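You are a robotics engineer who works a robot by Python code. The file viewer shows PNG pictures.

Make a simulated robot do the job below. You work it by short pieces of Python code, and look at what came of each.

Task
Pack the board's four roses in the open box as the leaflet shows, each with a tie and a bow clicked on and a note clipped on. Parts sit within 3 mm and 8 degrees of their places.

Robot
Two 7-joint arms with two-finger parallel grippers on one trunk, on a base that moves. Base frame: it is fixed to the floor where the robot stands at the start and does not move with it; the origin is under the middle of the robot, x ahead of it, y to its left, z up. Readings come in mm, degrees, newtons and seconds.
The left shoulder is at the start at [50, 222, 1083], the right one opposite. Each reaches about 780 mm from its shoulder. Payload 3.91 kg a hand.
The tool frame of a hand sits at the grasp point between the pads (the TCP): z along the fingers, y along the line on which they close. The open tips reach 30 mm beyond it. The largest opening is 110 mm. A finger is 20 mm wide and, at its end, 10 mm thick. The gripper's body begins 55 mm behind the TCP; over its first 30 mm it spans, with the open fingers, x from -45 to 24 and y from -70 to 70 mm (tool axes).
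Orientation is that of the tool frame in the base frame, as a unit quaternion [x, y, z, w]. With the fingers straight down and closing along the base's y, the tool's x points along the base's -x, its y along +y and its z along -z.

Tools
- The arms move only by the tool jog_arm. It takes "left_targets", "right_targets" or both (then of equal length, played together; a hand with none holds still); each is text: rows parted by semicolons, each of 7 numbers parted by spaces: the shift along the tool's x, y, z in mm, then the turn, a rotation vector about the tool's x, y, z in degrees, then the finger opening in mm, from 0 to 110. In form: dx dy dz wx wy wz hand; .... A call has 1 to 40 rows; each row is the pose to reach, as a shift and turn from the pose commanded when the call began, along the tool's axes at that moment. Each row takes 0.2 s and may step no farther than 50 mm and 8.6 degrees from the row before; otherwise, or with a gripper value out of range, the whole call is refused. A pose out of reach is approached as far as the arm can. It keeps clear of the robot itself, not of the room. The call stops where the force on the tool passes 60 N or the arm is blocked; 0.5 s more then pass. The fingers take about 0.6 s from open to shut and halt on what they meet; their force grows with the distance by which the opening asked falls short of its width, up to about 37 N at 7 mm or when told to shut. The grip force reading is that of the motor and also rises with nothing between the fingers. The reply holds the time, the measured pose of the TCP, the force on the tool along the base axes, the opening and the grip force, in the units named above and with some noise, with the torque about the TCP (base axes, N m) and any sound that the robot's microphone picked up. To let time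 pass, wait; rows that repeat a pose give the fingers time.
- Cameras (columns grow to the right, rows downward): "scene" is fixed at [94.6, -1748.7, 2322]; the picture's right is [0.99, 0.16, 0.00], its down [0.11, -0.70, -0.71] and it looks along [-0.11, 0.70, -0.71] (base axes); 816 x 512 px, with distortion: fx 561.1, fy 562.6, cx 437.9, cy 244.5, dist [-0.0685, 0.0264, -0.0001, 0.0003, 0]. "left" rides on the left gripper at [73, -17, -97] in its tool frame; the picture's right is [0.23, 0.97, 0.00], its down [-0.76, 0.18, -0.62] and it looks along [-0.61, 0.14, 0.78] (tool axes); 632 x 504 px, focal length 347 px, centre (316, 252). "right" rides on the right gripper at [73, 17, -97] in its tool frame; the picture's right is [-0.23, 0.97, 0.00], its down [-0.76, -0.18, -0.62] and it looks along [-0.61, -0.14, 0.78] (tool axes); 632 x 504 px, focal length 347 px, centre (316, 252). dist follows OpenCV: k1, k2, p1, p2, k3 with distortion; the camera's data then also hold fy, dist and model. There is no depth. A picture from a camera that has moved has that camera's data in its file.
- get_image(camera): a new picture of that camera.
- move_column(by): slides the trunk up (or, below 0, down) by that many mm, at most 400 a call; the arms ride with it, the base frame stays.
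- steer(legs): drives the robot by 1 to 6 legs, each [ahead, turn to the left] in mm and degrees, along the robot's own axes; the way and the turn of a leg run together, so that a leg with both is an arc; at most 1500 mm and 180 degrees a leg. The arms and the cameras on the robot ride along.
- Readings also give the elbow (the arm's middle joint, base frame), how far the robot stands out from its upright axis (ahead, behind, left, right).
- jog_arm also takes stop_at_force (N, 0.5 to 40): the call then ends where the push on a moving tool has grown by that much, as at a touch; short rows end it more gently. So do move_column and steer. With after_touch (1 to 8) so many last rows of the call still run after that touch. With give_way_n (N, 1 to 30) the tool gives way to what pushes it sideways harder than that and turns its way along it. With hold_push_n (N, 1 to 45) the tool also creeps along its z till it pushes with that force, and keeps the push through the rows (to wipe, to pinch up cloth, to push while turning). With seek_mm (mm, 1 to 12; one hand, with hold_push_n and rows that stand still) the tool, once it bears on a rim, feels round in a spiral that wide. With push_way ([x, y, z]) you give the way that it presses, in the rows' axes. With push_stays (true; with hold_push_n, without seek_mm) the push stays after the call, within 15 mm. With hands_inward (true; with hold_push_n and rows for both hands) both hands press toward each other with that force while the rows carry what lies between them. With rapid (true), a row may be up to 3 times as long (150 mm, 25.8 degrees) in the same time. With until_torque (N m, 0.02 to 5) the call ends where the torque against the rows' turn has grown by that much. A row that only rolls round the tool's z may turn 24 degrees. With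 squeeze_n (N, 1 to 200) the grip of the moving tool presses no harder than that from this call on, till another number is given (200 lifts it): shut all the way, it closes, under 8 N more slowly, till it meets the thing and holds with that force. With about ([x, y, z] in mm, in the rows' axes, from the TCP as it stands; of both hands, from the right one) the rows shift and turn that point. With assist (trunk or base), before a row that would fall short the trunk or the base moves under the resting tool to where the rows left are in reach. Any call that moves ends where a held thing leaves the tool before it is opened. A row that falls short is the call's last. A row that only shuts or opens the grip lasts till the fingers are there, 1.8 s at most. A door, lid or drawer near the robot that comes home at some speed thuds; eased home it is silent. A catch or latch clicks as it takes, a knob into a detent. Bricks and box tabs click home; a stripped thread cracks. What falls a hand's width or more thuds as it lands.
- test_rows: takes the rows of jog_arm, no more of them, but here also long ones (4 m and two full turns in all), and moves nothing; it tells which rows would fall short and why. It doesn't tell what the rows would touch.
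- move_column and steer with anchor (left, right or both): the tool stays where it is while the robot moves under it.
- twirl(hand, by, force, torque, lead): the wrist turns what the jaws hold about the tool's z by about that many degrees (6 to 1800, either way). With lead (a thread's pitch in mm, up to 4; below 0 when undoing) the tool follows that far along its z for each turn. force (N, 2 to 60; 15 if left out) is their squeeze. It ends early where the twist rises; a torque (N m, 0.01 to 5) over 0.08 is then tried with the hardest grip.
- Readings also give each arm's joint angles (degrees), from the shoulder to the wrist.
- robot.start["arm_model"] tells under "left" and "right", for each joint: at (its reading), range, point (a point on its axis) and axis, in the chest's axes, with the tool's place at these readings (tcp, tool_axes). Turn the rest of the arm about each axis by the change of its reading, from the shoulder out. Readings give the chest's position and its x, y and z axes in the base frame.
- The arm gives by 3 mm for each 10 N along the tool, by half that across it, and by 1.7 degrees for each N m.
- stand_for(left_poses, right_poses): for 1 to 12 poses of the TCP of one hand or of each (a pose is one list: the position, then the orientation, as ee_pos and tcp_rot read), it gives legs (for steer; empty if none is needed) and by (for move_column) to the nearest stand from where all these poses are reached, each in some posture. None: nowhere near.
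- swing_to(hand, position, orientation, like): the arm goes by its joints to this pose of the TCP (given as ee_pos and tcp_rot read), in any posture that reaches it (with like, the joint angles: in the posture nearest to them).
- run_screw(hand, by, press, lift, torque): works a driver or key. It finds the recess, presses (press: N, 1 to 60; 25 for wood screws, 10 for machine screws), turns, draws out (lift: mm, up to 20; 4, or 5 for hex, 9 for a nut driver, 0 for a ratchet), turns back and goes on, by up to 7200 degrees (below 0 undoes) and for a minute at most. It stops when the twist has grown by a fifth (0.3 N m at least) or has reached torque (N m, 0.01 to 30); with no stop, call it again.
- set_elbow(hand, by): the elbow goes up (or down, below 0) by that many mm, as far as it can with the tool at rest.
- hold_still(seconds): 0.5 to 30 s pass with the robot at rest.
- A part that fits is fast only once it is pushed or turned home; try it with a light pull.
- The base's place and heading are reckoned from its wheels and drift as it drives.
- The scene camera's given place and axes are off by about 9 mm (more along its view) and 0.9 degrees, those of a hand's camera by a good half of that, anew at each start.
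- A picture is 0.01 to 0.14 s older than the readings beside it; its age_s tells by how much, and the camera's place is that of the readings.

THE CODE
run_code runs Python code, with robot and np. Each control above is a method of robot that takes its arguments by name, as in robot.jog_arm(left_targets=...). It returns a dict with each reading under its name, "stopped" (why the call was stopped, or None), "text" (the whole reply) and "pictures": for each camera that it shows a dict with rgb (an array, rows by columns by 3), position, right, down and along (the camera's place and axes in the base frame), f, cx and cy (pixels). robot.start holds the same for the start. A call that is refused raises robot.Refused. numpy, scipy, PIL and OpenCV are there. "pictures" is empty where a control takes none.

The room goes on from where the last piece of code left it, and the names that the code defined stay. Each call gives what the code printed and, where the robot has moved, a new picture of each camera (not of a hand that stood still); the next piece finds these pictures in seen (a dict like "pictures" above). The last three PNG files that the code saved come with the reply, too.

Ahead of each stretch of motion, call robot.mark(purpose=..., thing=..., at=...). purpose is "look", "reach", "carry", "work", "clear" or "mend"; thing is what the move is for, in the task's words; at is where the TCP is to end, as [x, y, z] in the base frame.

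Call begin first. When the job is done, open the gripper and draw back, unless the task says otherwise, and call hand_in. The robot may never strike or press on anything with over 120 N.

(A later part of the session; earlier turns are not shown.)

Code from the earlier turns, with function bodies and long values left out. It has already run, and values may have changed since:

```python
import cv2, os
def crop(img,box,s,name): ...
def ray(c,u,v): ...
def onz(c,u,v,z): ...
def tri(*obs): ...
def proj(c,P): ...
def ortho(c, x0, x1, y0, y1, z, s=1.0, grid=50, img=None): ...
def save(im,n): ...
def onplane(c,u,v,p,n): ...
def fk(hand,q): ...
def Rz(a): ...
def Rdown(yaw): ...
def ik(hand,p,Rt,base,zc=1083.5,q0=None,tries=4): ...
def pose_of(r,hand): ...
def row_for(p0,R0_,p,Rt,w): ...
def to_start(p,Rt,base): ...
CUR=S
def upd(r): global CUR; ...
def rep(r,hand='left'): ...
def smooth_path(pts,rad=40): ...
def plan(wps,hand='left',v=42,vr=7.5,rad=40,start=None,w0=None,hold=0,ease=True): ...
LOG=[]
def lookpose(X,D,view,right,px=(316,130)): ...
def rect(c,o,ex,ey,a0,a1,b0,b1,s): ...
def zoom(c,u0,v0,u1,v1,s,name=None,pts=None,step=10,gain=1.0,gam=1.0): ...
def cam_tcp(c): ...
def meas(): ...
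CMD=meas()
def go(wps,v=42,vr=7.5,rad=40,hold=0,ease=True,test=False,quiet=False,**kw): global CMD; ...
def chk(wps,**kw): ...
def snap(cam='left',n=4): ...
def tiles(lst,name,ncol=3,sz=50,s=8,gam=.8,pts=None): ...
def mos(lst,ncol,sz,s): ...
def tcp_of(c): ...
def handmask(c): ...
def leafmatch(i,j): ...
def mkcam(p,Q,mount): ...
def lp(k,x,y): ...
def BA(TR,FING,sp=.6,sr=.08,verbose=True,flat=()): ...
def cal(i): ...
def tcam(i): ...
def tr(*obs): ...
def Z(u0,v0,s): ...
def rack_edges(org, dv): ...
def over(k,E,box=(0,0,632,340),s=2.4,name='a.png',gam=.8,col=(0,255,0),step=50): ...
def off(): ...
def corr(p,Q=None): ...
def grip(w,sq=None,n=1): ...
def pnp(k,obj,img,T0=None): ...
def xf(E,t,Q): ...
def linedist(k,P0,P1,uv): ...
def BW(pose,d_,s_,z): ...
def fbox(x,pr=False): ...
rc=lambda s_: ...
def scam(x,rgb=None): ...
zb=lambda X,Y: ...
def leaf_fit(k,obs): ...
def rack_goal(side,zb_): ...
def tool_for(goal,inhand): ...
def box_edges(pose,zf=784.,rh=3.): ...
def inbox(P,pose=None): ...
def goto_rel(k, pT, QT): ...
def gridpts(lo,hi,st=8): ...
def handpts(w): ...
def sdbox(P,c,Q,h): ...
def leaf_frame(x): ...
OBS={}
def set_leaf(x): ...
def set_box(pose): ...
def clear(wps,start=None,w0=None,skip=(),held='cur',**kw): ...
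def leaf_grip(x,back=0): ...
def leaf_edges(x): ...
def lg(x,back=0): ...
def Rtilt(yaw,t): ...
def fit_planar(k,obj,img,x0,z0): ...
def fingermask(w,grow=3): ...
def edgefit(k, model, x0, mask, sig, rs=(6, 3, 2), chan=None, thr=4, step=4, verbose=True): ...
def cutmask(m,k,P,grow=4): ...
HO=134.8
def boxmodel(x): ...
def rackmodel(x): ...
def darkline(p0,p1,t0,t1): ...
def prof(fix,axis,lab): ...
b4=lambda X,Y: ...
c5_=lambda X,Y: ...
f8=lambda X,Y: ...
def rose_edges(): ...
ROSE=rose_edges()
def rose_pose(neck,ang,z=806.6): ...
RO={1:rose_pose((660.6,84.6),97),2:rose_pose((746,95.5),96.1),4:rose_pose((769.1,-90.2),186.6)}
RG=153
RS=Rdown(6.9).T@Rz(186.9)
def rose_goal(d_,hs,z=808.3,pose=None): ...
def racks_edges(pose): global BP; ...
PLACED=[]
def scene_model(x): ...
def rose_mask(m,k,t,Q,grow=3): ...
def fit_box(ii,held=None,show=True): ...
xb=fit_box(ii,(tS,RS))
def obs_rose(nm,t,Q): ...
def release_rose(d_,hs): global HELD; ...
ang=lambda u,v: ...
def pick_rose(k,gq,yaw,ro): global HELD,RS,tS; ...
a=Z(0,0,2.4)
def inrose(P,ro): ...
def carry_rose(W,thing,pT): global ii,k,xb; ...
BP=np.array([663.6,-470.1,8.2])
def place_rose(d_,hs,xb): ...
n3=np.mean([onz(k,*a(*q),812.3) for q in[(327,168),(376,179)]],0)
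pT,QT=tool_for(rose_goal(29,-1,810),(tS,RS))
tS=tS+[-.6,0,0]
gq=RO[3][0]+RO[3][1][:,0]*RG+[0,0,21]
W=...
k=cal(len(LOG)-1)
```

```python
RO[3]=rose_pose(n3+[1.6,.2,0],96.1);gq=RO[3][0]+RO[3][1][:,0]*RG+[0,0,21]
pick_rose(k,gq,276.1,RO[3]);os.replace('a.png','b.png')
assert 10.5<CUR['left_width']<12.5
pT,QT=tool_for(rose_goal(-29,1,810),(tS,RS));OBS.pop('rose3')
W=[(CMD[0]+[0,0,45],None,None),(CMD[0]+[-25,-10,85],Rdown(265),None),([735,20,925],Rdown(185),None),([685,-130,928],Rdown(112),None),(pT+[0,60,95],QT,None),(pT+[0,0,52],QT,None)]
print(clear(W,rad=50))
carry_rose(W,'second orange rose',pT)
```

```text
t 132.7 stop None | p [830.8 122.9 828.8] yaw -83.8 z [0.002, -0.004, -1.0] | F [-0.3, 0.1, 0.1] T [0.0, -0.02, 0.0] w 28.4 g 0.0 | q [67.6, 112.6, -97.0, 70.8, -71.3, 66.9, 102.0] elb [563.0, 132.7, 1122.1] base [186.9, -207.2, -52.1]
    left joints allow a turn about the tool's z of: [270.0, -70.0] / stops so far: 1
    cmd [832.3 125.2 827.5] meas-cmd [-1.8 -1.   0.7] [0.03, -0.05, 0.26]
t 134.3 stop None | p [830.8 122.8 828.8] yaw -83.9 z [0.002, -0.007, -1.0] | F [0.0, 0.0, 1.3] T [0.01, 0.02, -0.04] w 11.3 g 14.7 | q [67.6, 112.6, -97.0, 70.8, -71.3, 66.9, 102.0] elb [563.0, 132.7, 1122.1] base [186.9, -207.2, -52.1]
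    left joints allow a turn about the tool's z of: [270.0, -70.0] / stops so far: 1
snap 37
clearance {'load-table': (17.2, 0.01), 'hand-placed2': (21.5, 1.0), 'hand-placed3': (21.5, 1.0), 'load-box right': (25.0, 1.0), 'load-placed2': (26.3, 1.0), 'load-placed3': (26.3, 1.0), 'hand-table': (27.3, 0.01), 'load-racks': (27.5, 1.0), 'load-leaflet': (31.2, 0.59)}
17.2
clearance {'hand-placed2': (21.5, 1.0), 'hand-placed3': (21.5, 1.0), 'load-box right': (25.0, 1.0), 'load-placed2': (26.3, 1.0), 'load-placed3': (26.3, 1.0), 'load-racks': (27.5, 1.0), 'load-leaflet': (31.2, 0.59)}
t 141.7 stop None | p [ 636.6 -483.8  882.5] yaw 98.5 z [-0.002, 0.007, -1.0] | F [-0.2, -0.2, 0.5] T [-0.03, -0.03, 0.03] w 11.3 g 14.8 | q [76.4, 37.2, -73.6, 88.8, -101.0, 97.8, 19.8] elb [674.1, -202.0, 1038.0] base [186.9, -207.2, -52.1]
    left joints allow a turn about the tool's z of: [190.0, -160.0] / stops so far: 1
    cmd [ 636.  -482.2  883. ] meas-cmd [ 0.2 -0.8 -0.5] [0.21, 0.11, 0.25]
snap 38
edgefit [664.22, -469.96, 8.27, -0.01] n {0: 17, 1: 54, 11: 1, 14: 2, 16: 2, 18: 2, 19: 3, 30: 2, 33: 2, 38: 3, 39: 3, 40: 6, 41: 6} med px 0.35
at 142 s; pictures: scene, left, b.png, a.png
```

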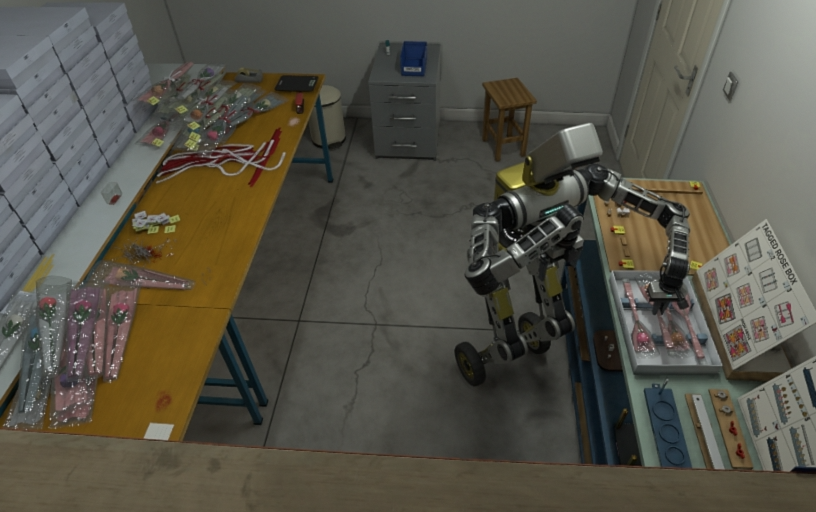

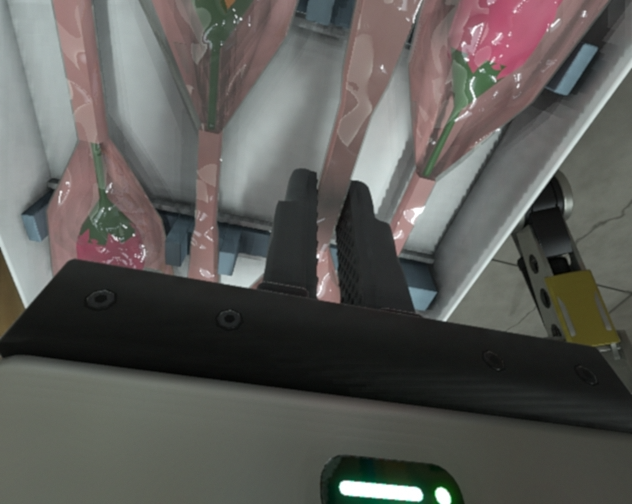

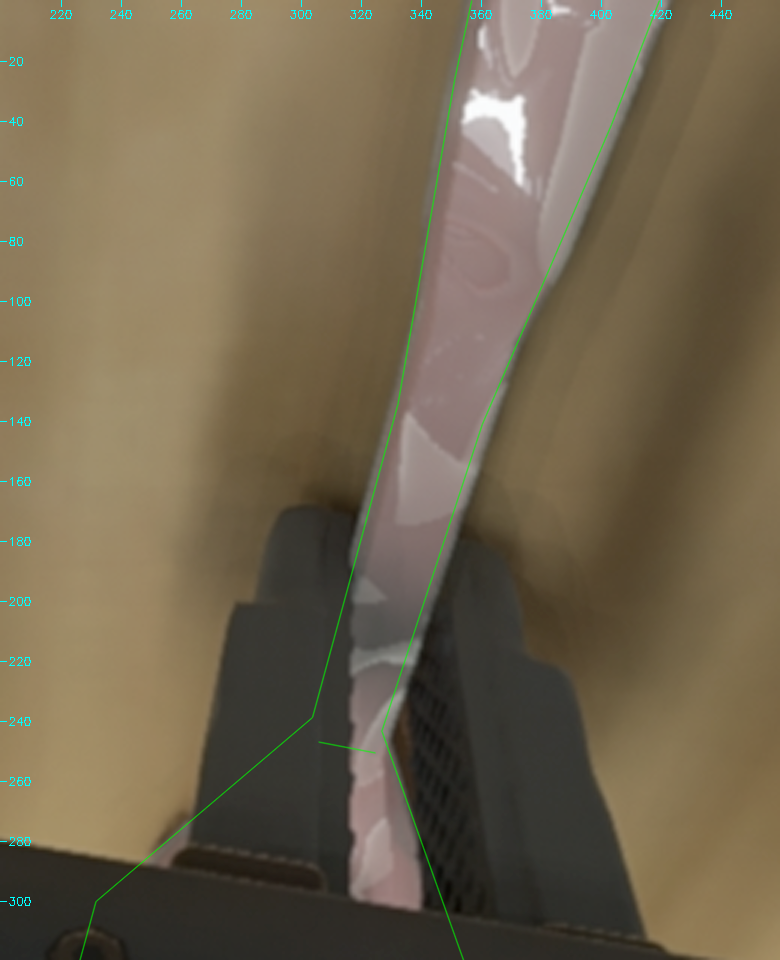

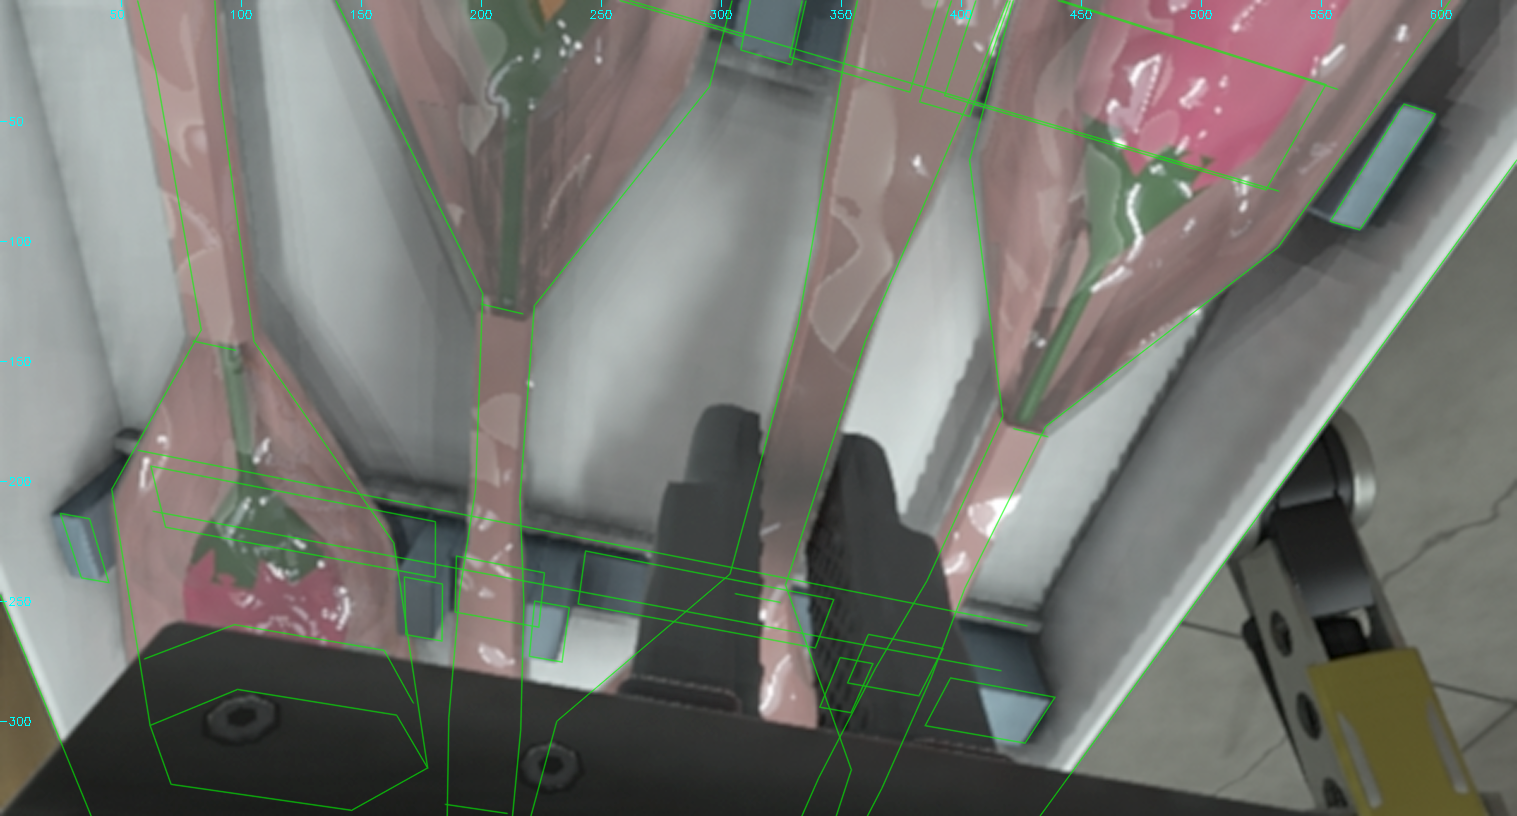

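```python
tS=tS+[-.7,0,0]
place_rose(-29,1,xb)
```

```text
[  0.5   0.2 -51.5]
    cmd [ 636.6 -481.9  837.5] meas-cmd [-0.2 -1.6 -0.9] [0.15, 0.11, 0.42]
t 146.0 stop stopped in row 5 (left hand): the force on the tool changed by as much as was asked; the commanded pose now lies on the row's line, as far along as the tool got | p [ 637.3 -483.5  831.4] yaw 98.5 z [0.001, 0.004, -1.0] | F [0.8, -0.1, 1.0] T [-0.01, -0.04, 0.02] w 11.3 g 14.8 | q [71.5, 37.0, -75.9, 87.3, -104.7, 92.0, 18.8] elb [669.2, -198.2, 1018.7] base [186.9, -207.2, -52.1]
    left joints allow a turn about the tool's z of: [190.0, -160.0] / stops so far: 1 / stopped in row 5 (left hand): the force on the tool changed by as much as was asked; the commanded pose now lies on the row's line, as far along as the tool got
    cmd [ 636.6 -481.9  827.5] meas-cmd [ 0.2 -1.5  3.8] [0.15, 0.11, 0.46]
snap 39
[array([-29.4, 144.3, 810.3]), array([ -27.3, -185.7,  810.1])]
edgefit [664.3, -470.16, 8.2, -0.08] n {1: 20, 30: 1, 33: 4, 34: 1, 36: 6, 37: 3} med px 0.22
[array([-30.1, 144.5, 810.3]), array([ -28. , -185.5,  810.1])]
at 146 s; pictures: scene, left, a.png
```

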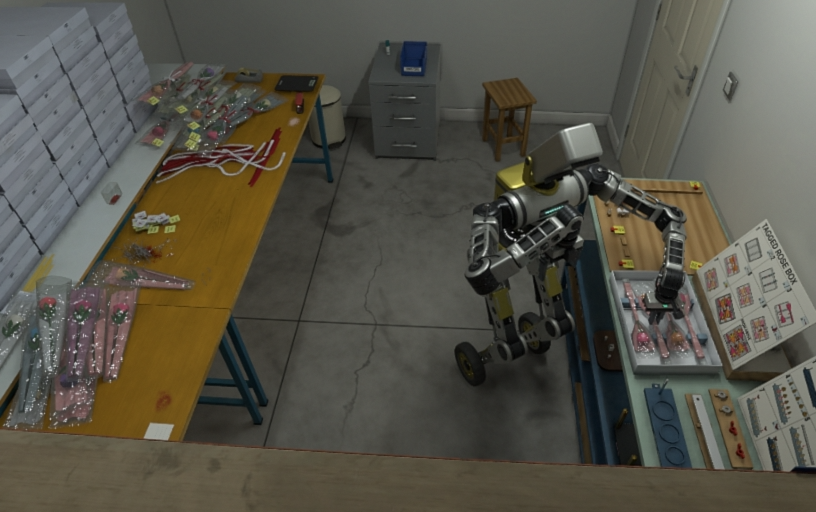

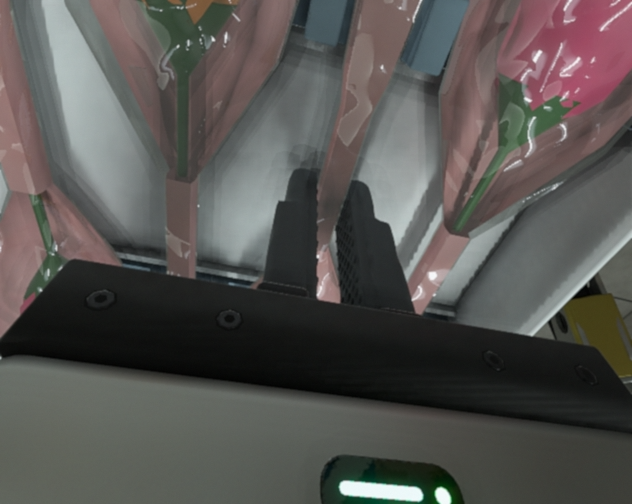

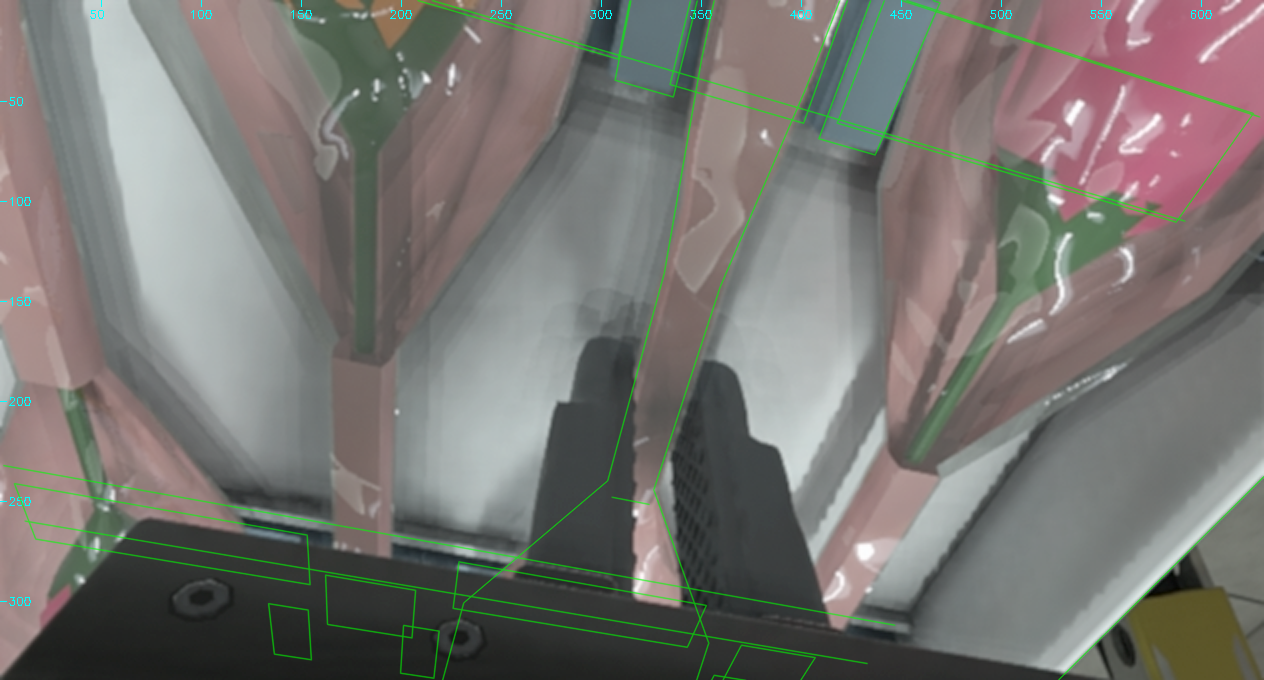

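```python
LT=[(28,575,168),(28,510,255),(29,550,310),(32,610,268),(32,558,320),(29,600,210)]
tiles(LT,'a.png',ncol=3,sz=70,s=7,gam=.9)
LT2=[(28,490,160),(29,545,200),(32,555,262),(7,600,200),(29,465,295),(5,420,295)]
tiles(LT2,'b.png',ncol=3,sz=140,s=3,gam=.9)
save(np.hstack([zoom(LOG[26],30,140,100,230,8,step=20,gam=.8),zoom(LOG[1],205,185,255,225,12,step=20)[:480].repeat(1,0)[:480] if False else np.zeros((720,1,3),np.uint8),zoom(LOG[2],470,50,540,140,8,step=20,gam=.8)]),'c.png')
```

```text
at 146 s; pictures: a.png, b.png, c.png
```

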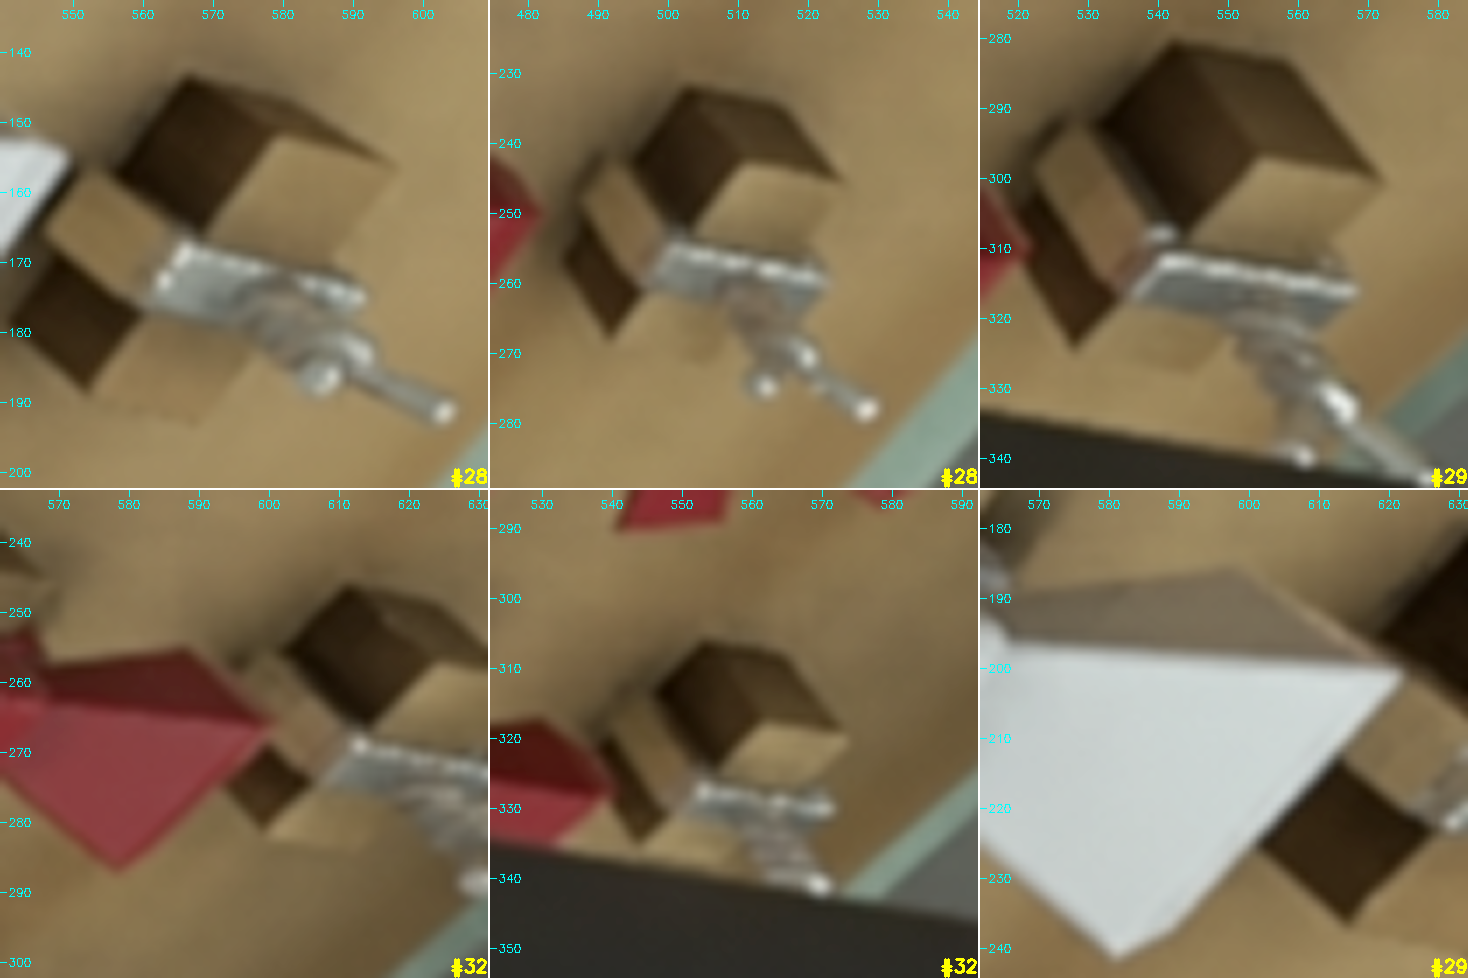

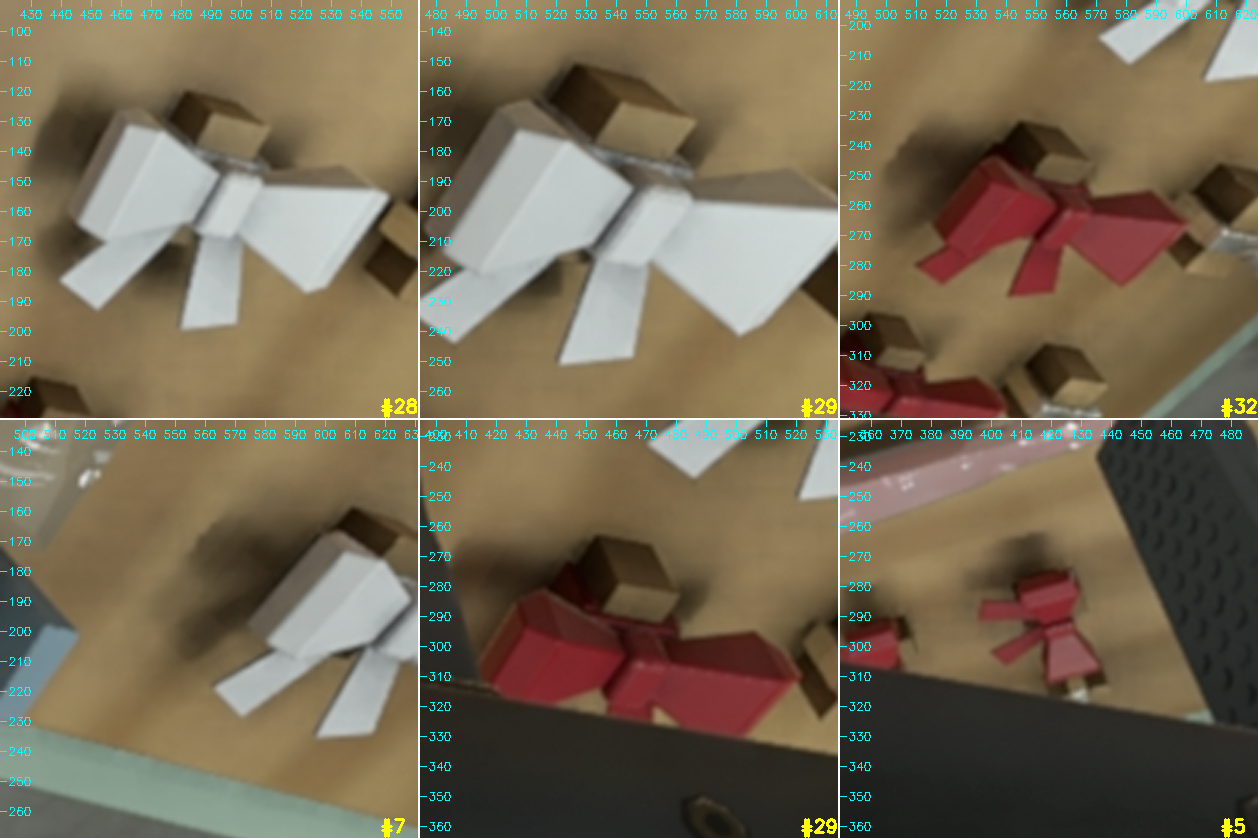

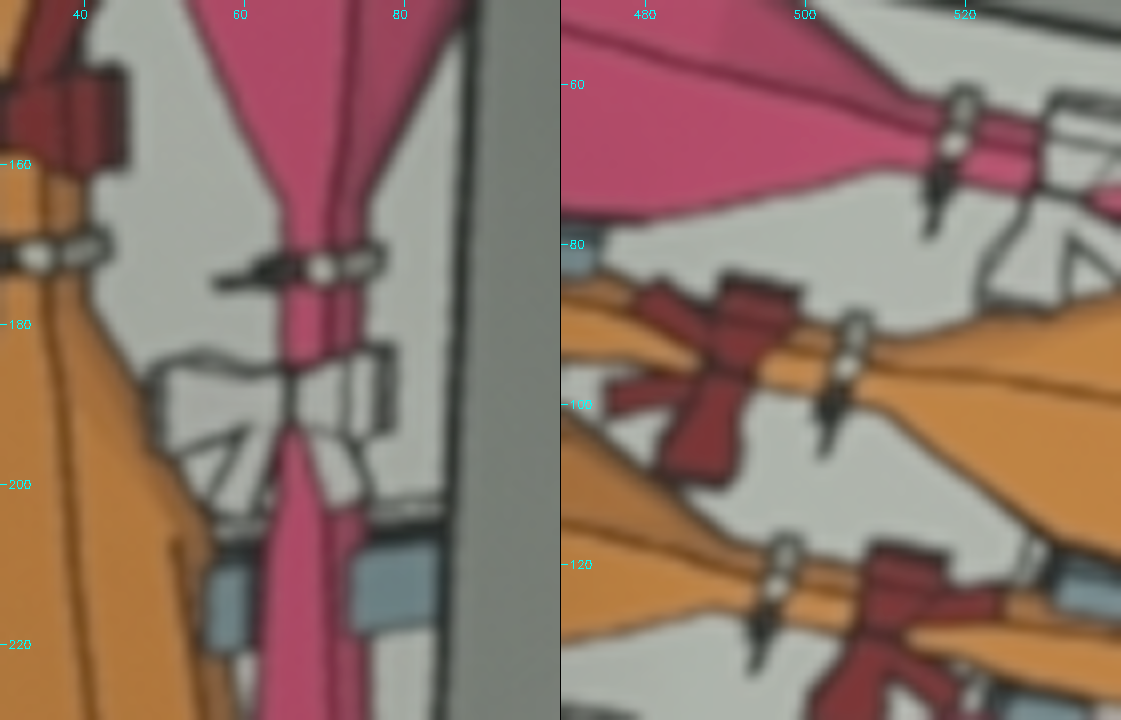

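```python
M=mos(LT,3,70,7);M2=mos(LT2,3,140,3)
F={'blk++':[M(742,163),M(1260,157),M(438,662)],'blk-':[M(843,181),M(1385,181)],'blk_in':[M(697,230),M(1183,237),M(370,728)],'blk_bot':[M(688,87),M(1177,42),M(350,586)],
'bar+-':[M(672,245),M(1162,258),M(357,742)],'bar--':[M(828,278),M(1357,290)],'bar++':[M(650,280),M(1132,295),M(322,785)],'earL':[M(866,408),M(1428,480)],'earS':[M(766,386),M(1303,457),M(475,882)],'twist':[M(806,358),M(1338,400)],
'leg-':[M(612,158),M(1072,118)],'leg+':[M(583,197),M(1037,160)],'blk2':[M(612,340),M(1075,350),M(266,833)],
'w_end-':[M2(127,124),M2(518,128)],'w_end+':[M2(77,224),M2(446,258)],'w_top-':[M2(163,131),M2(567,140)],'w_top+':[M2(102,240),M2(483,276)],'w2_top+':[M2(305,292),M2(742,335)],'w_bot-':[M2(120,112),M2(505,108)],
'kn0':[M2(228,172),M2(650,184)],'kn1':[M2(263,180),M2(694,194)],'kn2':[M2(236,238),M2(652,262)],'kn3':[M2(198,230),M2(598,250)],'t0':[M2(97,309),M2(455,343)],'t1':[M2(182,329),M2(559,364)],'t2':[M2(237,323),M2(634,357)],
'clip+':[M2(197,148),M2(597,152)],'clip-':[M2(268,168),M2(692,175)],'B+':[M2(212,112),M2(622,101)],'B-':[M2(269,126),M2(696,120)],'Bin':[M2(197,143),M2(598,146)],'Bbot':[M2(186,92),M2(576,64)]}
FP={}
for n in F:
    FP[n],res=tr(*F[n]);print(n,FP[n],Rz(-6)@FP[n],res)
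```

```text
blk++ [522.1 119.9 802.1] [531.8  64.6 802.1] [0.3, 0.3, 0.3]
blk- [511.3 118.7 801.7] [520.9  64.6 801.7] [0.1, 0.1]
blk_in [520.6 128.7 801.6] [531.2  73.6 801.6] [0.3, 0.4, 0.2]
blk_bot [521.3 120.2 788.9] [531.   65.1 788.9] [0.2, 0.3, 0.2]
bar+- [524.1 129.4 804.5] [534.7  73.9 804.5] [0.1, 0.3, 0.2]
bar-- [506.1 128.  803.3] [516.7  74.4 803.3] [0.1, 0.1]
bar++ [521.7 134.8 803.3] [532.9  79.5 803.3] [0.4, 0.3, 0.7]
earL [508.3 131.1 819.6] [519.2  77.3 819.6] [0.2, 0.2]
earS [517.9 132.7 818.9] [528.9  77.8 818.9] [0.1, 0.2, 0.1]
twist [509.3 132.6 811.4] [520.4  78.7 811.4] [0.1, 0.1]
leg- [520.5 131.5 786.2] [531.4  76.3 786.2] [0.1, 0.1]
leg+ [520.4 136.3 786.7] [531.8  81.1 786.7] [0.3, 0.3]
blk2 [518.7 143.2 801.4] [530.8  88.2 801.4] [0.1, 0.3, 0.4]
w_end- [601.3  66.8 813.1] [605.    3.6 813.1] [0.1, 0.1]
w_end+ [601.7  83.3 818.2] [607.1  20.  818.2] [0.1, 0.1]
w_top- [596.   65.5 815. ] [599.6   2.9 815. ] [0.1, 0.1]
w_top+ [596.4  83.9 819.1] [601.9  21.1 819.1] [0.4, 0.4]
w2_top+ [555.3  80.6 816.8] [560.7  22.1 816.8] [0.1, 0.1]
w_bot- [601.3  66.3 808.6] [604.9   3.1 808.6] [0.1, 0.1]
kn0 [579.4  67.9 811.8] [583.4   7.  811.8] [0.2, 0.2]
kn1 [572.5  67.2 811.2] [576.4   7.  811.2] [0.1, 0.1]
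kn2 [569.5  77.6 810.7] [574.5  17.7 810.7] [0.3, 0.3]
kn3 [574.9  79.5 807.7] [580.1  19.  807.7] [0.2, 0.2]
t0 [582.  100.4 806.2] [589.3  39.  806.2] [0.1, 0.1]
t1 [562.5  99.2 804.1] [569.8  39.9 804.1] [0.1, 0.1]
t2 [554.1  93.7 805.4] [560.8  35.3 805.4] [0.1, 0.1]
clip+ [583.2  67.9 804.9] [587.1   6.5 804.9] [0.3, 0.3]
clip- [569.3  66.3 805.4] [573.1   6.4 805.4] [0.1, 0.1]
B+ [582.9  61.9 801.9] [586.2   0.6 801.9] [0.0, 0.0]
B- [572.3  60.4 802.5] [575.5   0.3 802.5] [0.1, 0.1]
Bin [583.9  67.1 805.2] [587.7   5.7 805.2] [0.3, 0.3]
Bbot [581.6  62.4 787.8] [585.    1.3 787.8] [0.1, 0.1]
at 146 s; pictures: none, as the robot has not moved
```

```python
TIE=[Rz(6)@np.array([525.7,14.6+62.1*i,803.5]) for i in range(4)];BOW=[Rz(6)@np.array([581,12+62.1*i,805.]) for i in range(4)]
print(TIE,BOW)
Qt=Rtilt(96,15);print(np.round(Qt,2).tolist())
for hd in(-24,-28,-32):
    b=(186.9,-207.2,hd);print(hd)
    for nm,P in [('tie0',TIE[0]),('tie3',TIE[3]),('bow3',BOW[3]),('far',BW(BP,87,-28,820)),('near',BW(BP,-87,2,820))]:
        o_=[]
        for dz in(22,90):
            e_,q=ik('left',P+[0,0,dz],Qt,b,1089,q0=[75,80,-85,90,-85,80,-30],tries=1);o_.append((round(e_,1),q.round(0).tolist()))
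        print('  ',nm,o_)
```

```text
[array([521.3,  69.5, 803.5]), array([514.8, 131.2, 803.5]), array([508.3, 193. , 803.5]), array([501.8, 254.8, 803.5])] [array([576.6,  72.7, 805. ]), array([570.1, 134.4, 805. ]), array([563.6, 196.2, 805. ]), array([557.1, 257.9, 805. ])]
[[0.1, -0.99, 0.03], [-0.96, -0.1, -0.26], [0.26, 0.0, -0.97]]
-24
   tie0 [(np.float64(0.0), [74.0, 123.0, -101.0, 137.0, -90.0, 57.0, -51.0]), (np.float64(0.0), [82.0, 128.0, -89.0, 139.0, -79.0, 73.0, -51.0])]
   tie3 [(np.float64(0.0), [83.0, 136.0, -105.0, 107.0, -75.0, 70.0, -95.0]), (np.float64(0.0), [87.0, 139.0, -92.0, 109.0, -74.0, 86.0, -91.0])]
   bow3 [(np.float64(0.0), [84.0, 126.0, -103.0, 99.0, -73.0, 71.0, -93.0]), (np.float64(0.0), [86.0, 129.0, -91.0, 101.0, -74.0, 85.0, -89.0])]
   far [(np.float64(6.5), [84.0, -16.0, -96.0, 8.0, -77.0, 70.0, -38.0]), (np.float64(4.0), [91.0, -16.0, -95.0, 8.0, -76.0, 77.0, -37.0])]
   near [(np.float64(0.0), [79.0, 4.0, -88.0, 78.0, -104.0, 74.0, 14.0]), (np.float64(0.0), [87.0, 4.0, -86.0, 79.0, -97.0, 79.0, 15.0])]
-28
   tie0 [(np.float64(0.0), [74.0, 130.0, -103.0, 137.0, -89.0, 56.0, -54.0]), (np.float64(0.0), [83.0, 136.0, -90.0, 140.0, -78.0, 74.0, -54.0])]
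   tie3 [(np.float64(0.0), [67.0, 139.0, -105.0, 106.0, -63.0, 59.0, -103.0]), (np.float64(0.0), [56.0, 144.0, -94.0, 108.0, -52.0, 63.0, -107.0])]
   bow3 [(np.float64(0.0), [85.0, 132.0, -104.0, 99.0, -74.0, 73.0, -95.0]), (np.float64(0.0), [88.0, 135.0, -92.0, 101.0, -74.0, 86.0, -91.0])]
   far [(np.float64(0.0), [83.0, -4.0, -89.0, 25.0, -87.0, 71.0, -28.0]), (np.float64(0.0), [89.0, -2.0, -86.0, 29.0, -87.0, 78.0, -25.0])]
   near [(np.float64(0.0), [79.0, 10.0, -87.0, 82.0, -105.0, 75.0, 17.0]), (np.float64(0.0), [87.0, 10.0, -85.0, 84.0, -98.0, 80.0, 18.0])]
-32
   tie0 [(np.float64(0.0), [75.0, 138.0, -106.0, 138.0, -88.0, 56.0, -58.0]), (np.float64(0.0), [84.0, 144.0, -91.0, 141.0, -78.0, 74.0, -58.0])]
   tie3 [(np.float64(0.0), [68.0, 144.0, -108.0, 105.0, -61.0, 59.0, -106.0]), (np.float64(0.0), [25.0, 144.0, -101.0, 107.0, -15.0, 48.0, -138.0])]
   bow3 [(np.float64(0.0), [73.0, 135.0, -105.0, 98.0, -63.0, 64.0, -101.0]), (np.float64(0.0), [75.0, 140.0, -93.0, 100.0, -65.0, 78.0, -97.0])]
   far [(np.float64(0.0), [84.0, 7.0, -92.0, 40.0, -87.0, 70.0, -21.0]), (np.float64(0.0), [89.0, 8.0, -87.0, 42.0, -88.0, 77.0, -19.0])]
   near [(np.float64(0.0), [79.0, 15.0, -87.0, 87.0, -106.0, 75.0, 20.0]), (np.float64(0.0), [87.0, 15.0, -85.0, 89.0, -99.0, 80.0, 21.0])]
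at 146 s; pictures: none, as the robot has not moved
```

```python
release_rose(-29,1)
r=go([(CMD[0]+[0,0,45],None,28),(CMD[0]+[0,0,85],None,30)],v=35);c=snap();ii=len(LOG)-1;k=cal(ii)
xb=fit_box(ii)
def box_over(ii,x,extra=(),**kw):
    k=cal(ii);E=box_edges(x[:3])[8:12]+racks_edges(x[:3])+list(extra)
    for t,Q in PLACED:E+=xf(ROSE,*rose_goal(round(inbox(t)[0]),np.sign(inbox(t)[1]),810.5,x[:3]))
    return over(k,E,**kw)
_=box_over(ii,xb)
def drive(legs):
    global CMD
    b0=np.array(CUR['robot x, y, heading']);r=upd(robot.steer(legs=legs));rep(r);CMD=meas();print('    cmd',CMD[0]);return r
robot.mark(purpose='reach',thing='first tie',at=(TIE[0]+[0,6,22]).tolist())
r=drive([[0,24]])
```

```text
t 146.6 stop None | p [ 635.7 -482.9  832.3] yaw 98.1 z [0.001, 0.002, -1.0] | F [0.5, -0.1, -0.4] T [0.0, 0.01, 0.01] w 28.1 g 0.1 | q [71.5, 37.2, -75.9, 87.6, -104.7, 92.0, 18.4] elb [668.7, -197.8, 1014.3] base [186.9, -207.2, -52.1]
    left joints allow a turn about the tool's z of: [190.0, -160.0] / stops so far: 1
t 148.0 stop None | p [ 636.1 -482.4  916.8] yaw 98.0 z [0.0, -0.003, -1.0] | F [-0.2, 0.3, 0.2] T [0.02, 0.0, 0.02] w 29.9 g 0.0 | q [79.5, 37.3, -71.8, 89.4, -98.6, 101.5, 19.9] elb [673.5, -202.9, 1051.9] base [186.9, -207.2, -52.1]
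    left joints allow a turn about the tool's z of: [190.0, -150.0] / stops so far: 1
    cmd [ 636.8 -483.5  916.2] meas-cmd [-0.8  1.1  0. ] [-0.28, -0.04, -0.49]
snap 40
edgefit [664.04, -470.14, 8.39, -0.4] n {0: 47, 1: 60, 6: 2, 7: 1, 18: 1, 19: 3, 30: 1, 33: 1, 34: 3, 36: 3, 37: 4, 38: 3, 39: 3, 40: 6, 41: 6} med px 0.16
t 149.8 stop None | p [ 708.6 -279.1  917.4] yaw 122.4 z [-0.001, -0.002, -1.0] | F [-0.1, 0.0, -0.3] T [-0.01, 0.02, 0.01] w 29.9 g 0.1 | q [79.5, 37.2, -71.8, 89.3, -98.7, 101.6, 20.5] elb [630.4, -5.7, 1052.8] base [187.2, -208.3, -28.5]
    stops so far: 1
    cmd [ 708.8 -278.4  916.4]
at 150 s; pictures: scene, right, left, a.png
```

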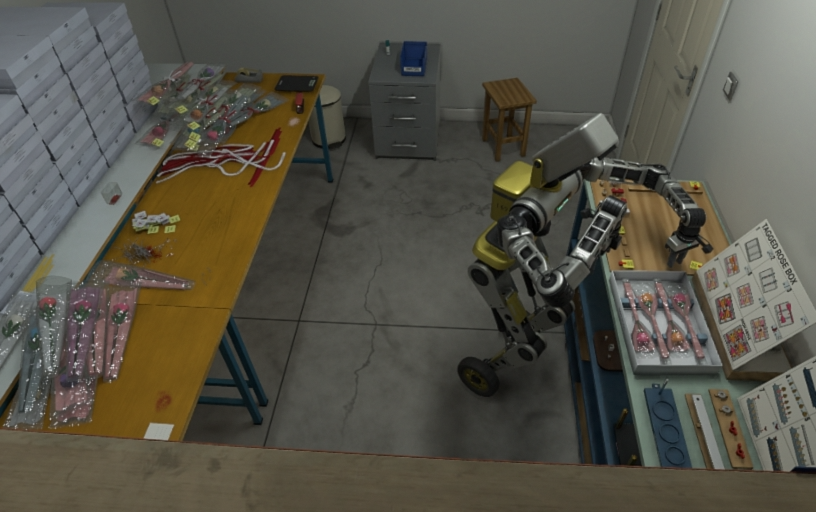

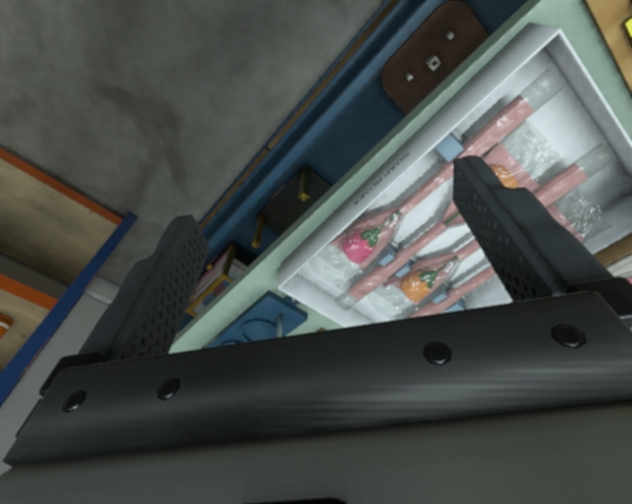

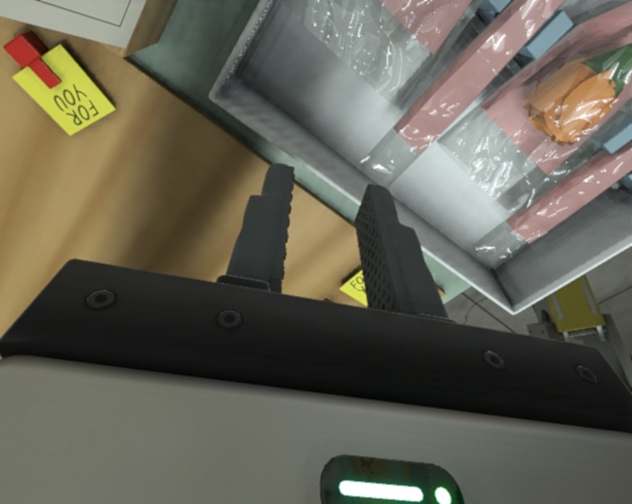

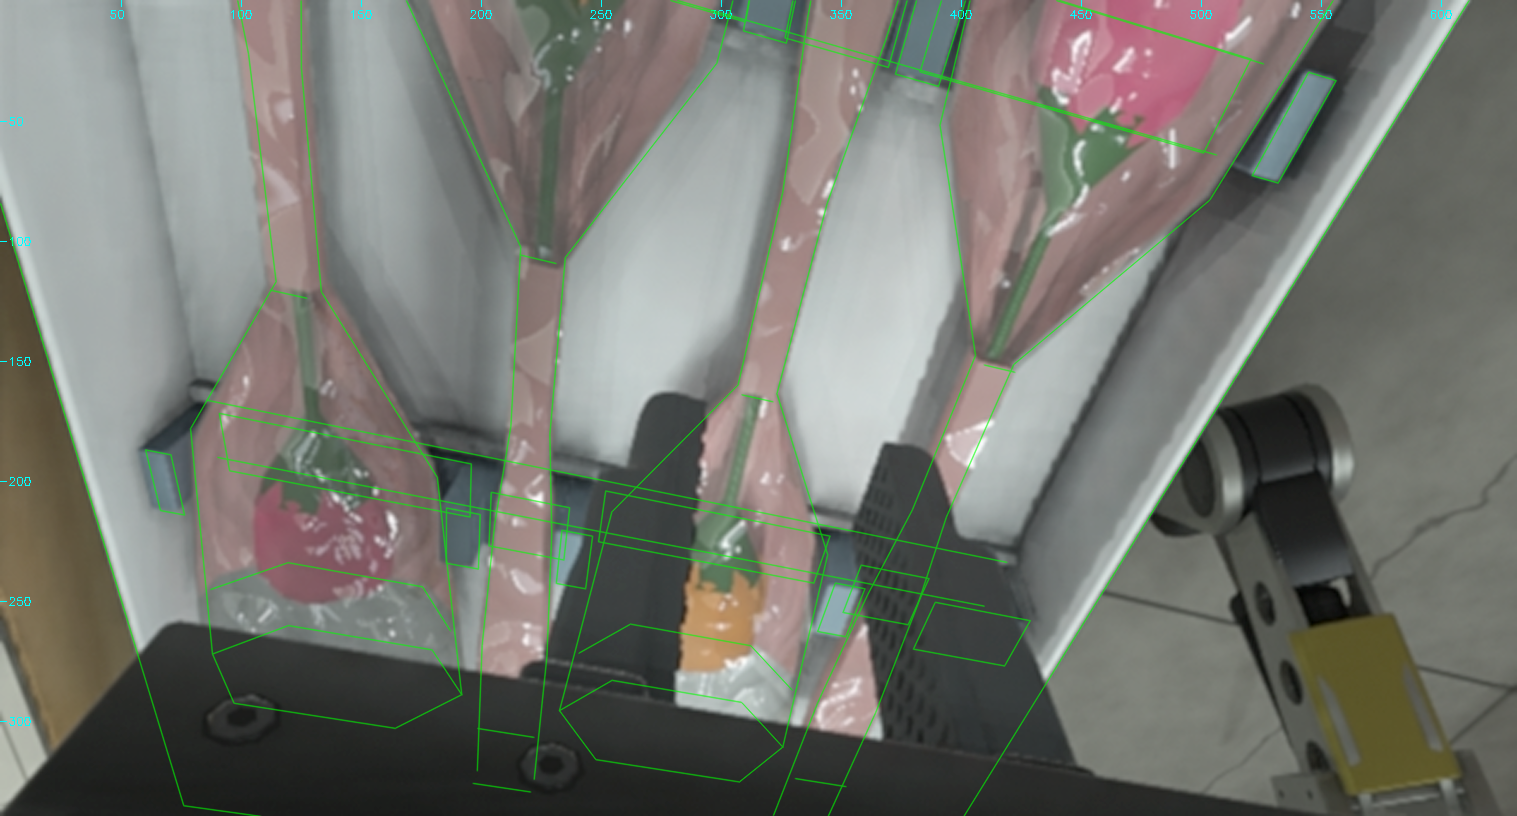

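```python
c=snap();ii=len(LOG)-1;cr=snap('right');IR0=len(LOG)-1
BP=np.array([663.9,-470.0,8.25])
def rim_model(x):
    pose=x[:3];zr=833.5+x[3];ex=Rz(pose[2])[:,0];ey=Rz(pose[2])[:,1];HL=x[4]
    return [(BW(pose,HO,-195,zr),BW(pose,HO,195,zr),None),(BW(pose,-HO,-195,zr),BW(pose,-HO,195,zr),-ex),(BW(pose,-130,HL,zr),BW(pose,130,HL,zr),ey)]
k=cal(ii);x=edgefit(k,rim_model,[*BP,0,198.5],fingermask(30),np.array([5,5,1,.5,.3]),rs=(8,4,2),step=3)
def seg(E,n=8):return [(a_+(b_-a_)*i/n,a_+(b_-a_)*(i+1)/n) for a_,b_ in E for i in range(n)]
_=box_over(ii,BP,extra=seg(box_edges(BP)[8:12]))
print(CUR['text'])
```

```text
snap 41
snap 42
edgefit [664.12, -469.52, 8.2, -0.42, 198.5] n {0: 15, 1: 27, 2: 35} med px 0.06
clock: 149.8
left_ee_pos: [708.6, -279.1, 917.4]
left_tcp_rot: [0.876, -0.482, 0.0, 0.001]
left_wrist_force: [-0.1, 0.0, -0.3]
left_wrist_torque: [-0.01, 0.02, 0.01]
left_width: 29.9
left_grip_force: 0.1
left_joint angles: [79.5, 37.2, -71.8, 89.3, -98.7, 101.6, 20.5]
left_elbow: [630.4, -5.7, 1052.8]
right_ee_pos: [400.9, -473.7, 1078.7]
right_tcp_rot: [0.244, 0.97, 0.0, 0.0]
right_wrist_force: [0.9, 0.2, 0.5]
right_wrist_torque: [0.03, -0.03, 0.0]
right_width: 110.0
right_grip_force: 0.0
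right_joint angles: [100.0, 38.0, -62.7, 119.3, -64.9, 114.3, -91.3]
right_elbow: [255.9, -689.1, 1143.6]
trunk travel left (down, up): [-333.0, 149.0]
robot x, y, heading: [187.2, -208.3, -28.5]
stands out: [590.0, 293.0, 457.0, 461.0]
chest position: [188.2, -206.9, 1090.0]
chest axes: [[0.8804, -0.4742, 0.0], [0.4742, 0.8804, 0.0003], [-0.0001, -0.0003, 1.0]]
stops so far: 1
at 150 s; pictures: a.png
```

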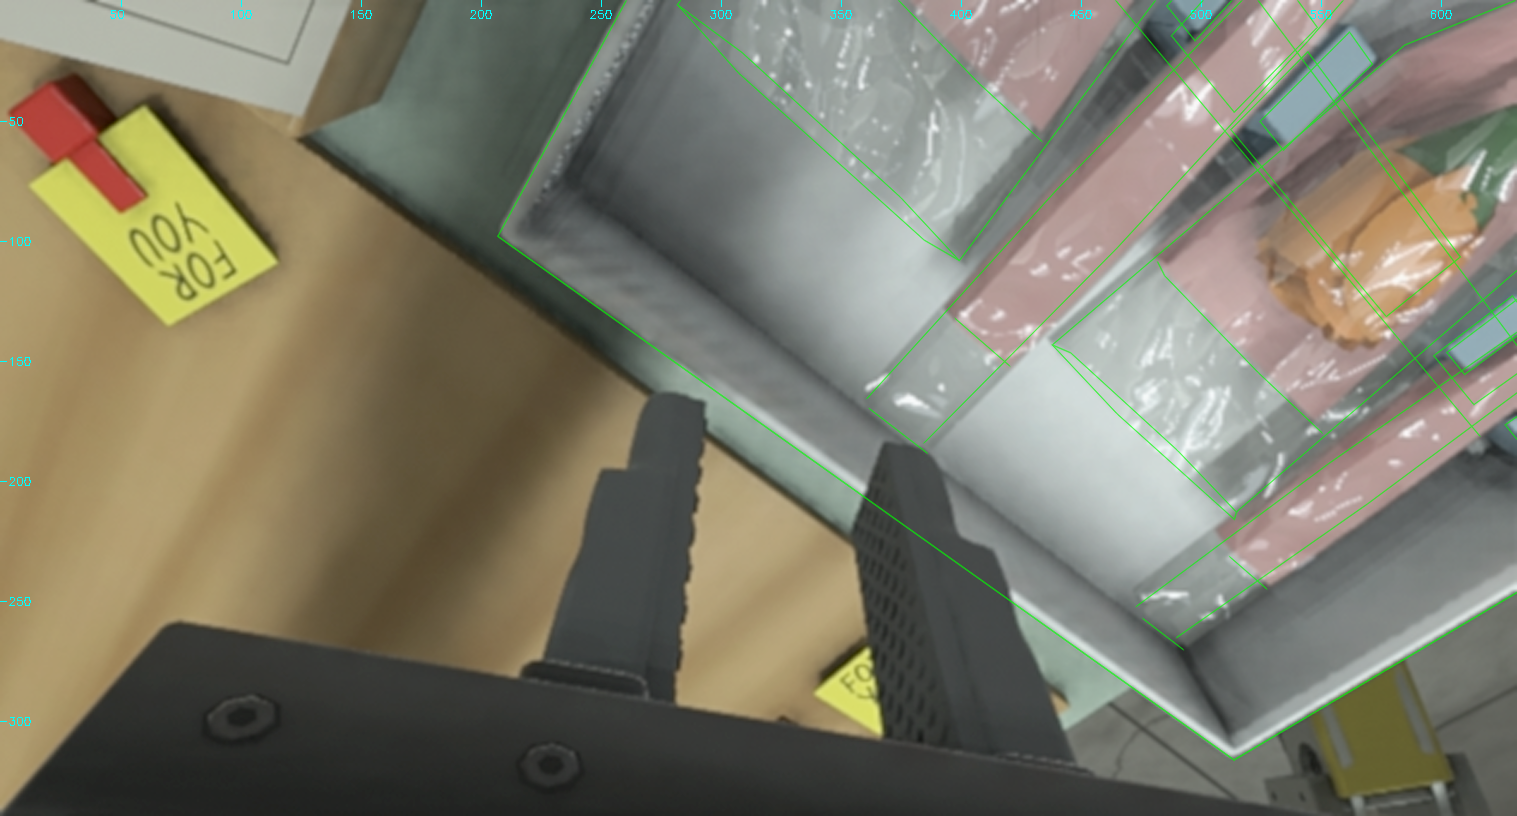

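```python
tc=tcam(41)
for q in[(706,402),(660,393),(643,410),(629,470),(602,470),(582,555),(545,662),(522,672)]:
    print([onplane(tc,*a(*q),[x_,0,0],np.array([1,0,0])) for x_ in(9.4,11)])
```

```text
[array([  9.4, -15.9,  29.5]), array([ 11. , -16.1,  26. ])]
[array([  9.4, -23.8,  28.9]), array([ 11. , -23.7,  25.5])]
[array([  9.4, -25.8,  21.4]), array([ 11. , -25.7,  18.2])]
[array([  9.4, -25.7,   1.9]), array([ 11. , -25.5,  -0.8])]
[array([  9.4, -29.3,   0.4]), array([ 11. , -29.1,  -2.3])]
[array([  9.4, -28.6, -20.2]), array([ 11. , -28.4, -22.3])]
[array([  9.4, -29.1, -39.5]), array([ 11. , -28.9, -41.2])]
[array([  9.4, -31. , -41.5]), array([ 11. , -30.8, -43.1])]
at 150 s; pictures: none, as the robot has not moved
```

```python
def handpts(w):
    P=[]
    for sg in(-1,1):
        P.append(gridpts((-10,w/2,0),(10,w/2+10,30),5)*[1,sg,1]);P.append(gridpts((-11,w/2,-55),(11,w/2+15,1),6)*[1,sg,1])
    P.append(gridpts((-45,-70,-85),(24,70,-55),8));P.append(gridpts((-55,-60,-230),(45,60,-85),12));P.append(gridpts((40,-45,-135),(100,10,-78),10))
    return np.vstack(P)
for i in range(4):
    OBS['bow%d'%i]=(BOW[i]+[-.8,8,-1],Rz(6),np.array([25,20,16.]));OBS['tie%d'%i]=(TIE[i]+[0,0,0],Rz(6),np.array([8.5,12,17.]))
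def boxE(lo,hi):
    c=[np.array([x,y,z],float) for x in(lo[0],hi[0]) for y in(lo[1],hi[1]) for z in(lo[2],hi[2])]
    return [(c[i],c[j]) for i in range(8) for j in range(i) if bin(i^j).count('1')==1]
# tie frame: origin at the top bar's top centre, x across the legs, z up
TIEE=boxE((-8.6,-2.5,-17),(8.6,2.5,0))
HOLD=boxE((-5.3,-12,-16.5),(5.3,-3,-1.7))+boxE((-5.3,3,-16.5),(5.3,12,-1.7))
def tie_grasp(i,tilt,P=None):
    Q=Rtilt(96,tilt);P=TIE[i] if P is None else P
    return np.array([P[0],P[1],796.8])-Q[:,2]*30,Q
TILT=[22,18,15,12]
pg,Qg=tie_grasp(0,22);print(pg)
W=[([650,-90,915],Rtilt(108,10),27),(pg+[35,-20,75],Qg,27),(pg+[0,0,36],Qg,27)]
clear(W,rad=50);clear([(pg,Qg,27)],start=(pg+[0,0,36],Qg),w0=27)
chk(W+[(pg,Qg,27)],rad=50)
robot.mark(purpose='reach',thing='first tie',at=pg.tolist())
r=go(W,rad=50,test=True);c=snap();k=cal(len(LOG)-1)
_=over(k,xf(TIEE+HOLD,TIE[0],Rz(6))+xf(TIEE+HOLD,TIE[1],Rz(6)),box=(230,100,430,300),s=5,step=20)
```

```text
[520.1  80.6 824.6]
clearance {'hand-tie0': (9.9, 1.0), 'hand-bow0': (11.3, 1.0)}
clearance {'hand-bow0': (1.8, 1.0), 'hand-tie0': (5.0, 1.0), 'hand-table': (11.1, 1.0), 'hand-bow1': (24.5, 1.0), 'hand-tie1': (27.0, 1.0)}
14 every row is in reach
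t 152.8 stop None | p [520.3  81.7 861.4] yaw 95.9 z [0.042, -0.371, -0.928] | F [-0.5, 0.8, -0.3] T [0.0, 0.0, 0.01] w 27.4 g 0.0 | q [70.4, 137.6, -96.7, 134.8, -71.2, 55.9, -69.7] elb [264.6, 247.2, 1158.1] base [187.2, -208.3, -28.5]
    left joints allow a turn about the tool's z of: [100.0, -340.0] / stops so far: 1
    cmd [520.1  80.7 860.6] meas-cmd [0.6 2.  0.8] [-0.0, -0.11, -0.03]
snap 43
at 153 s; pictures: scene, left, a.png
```

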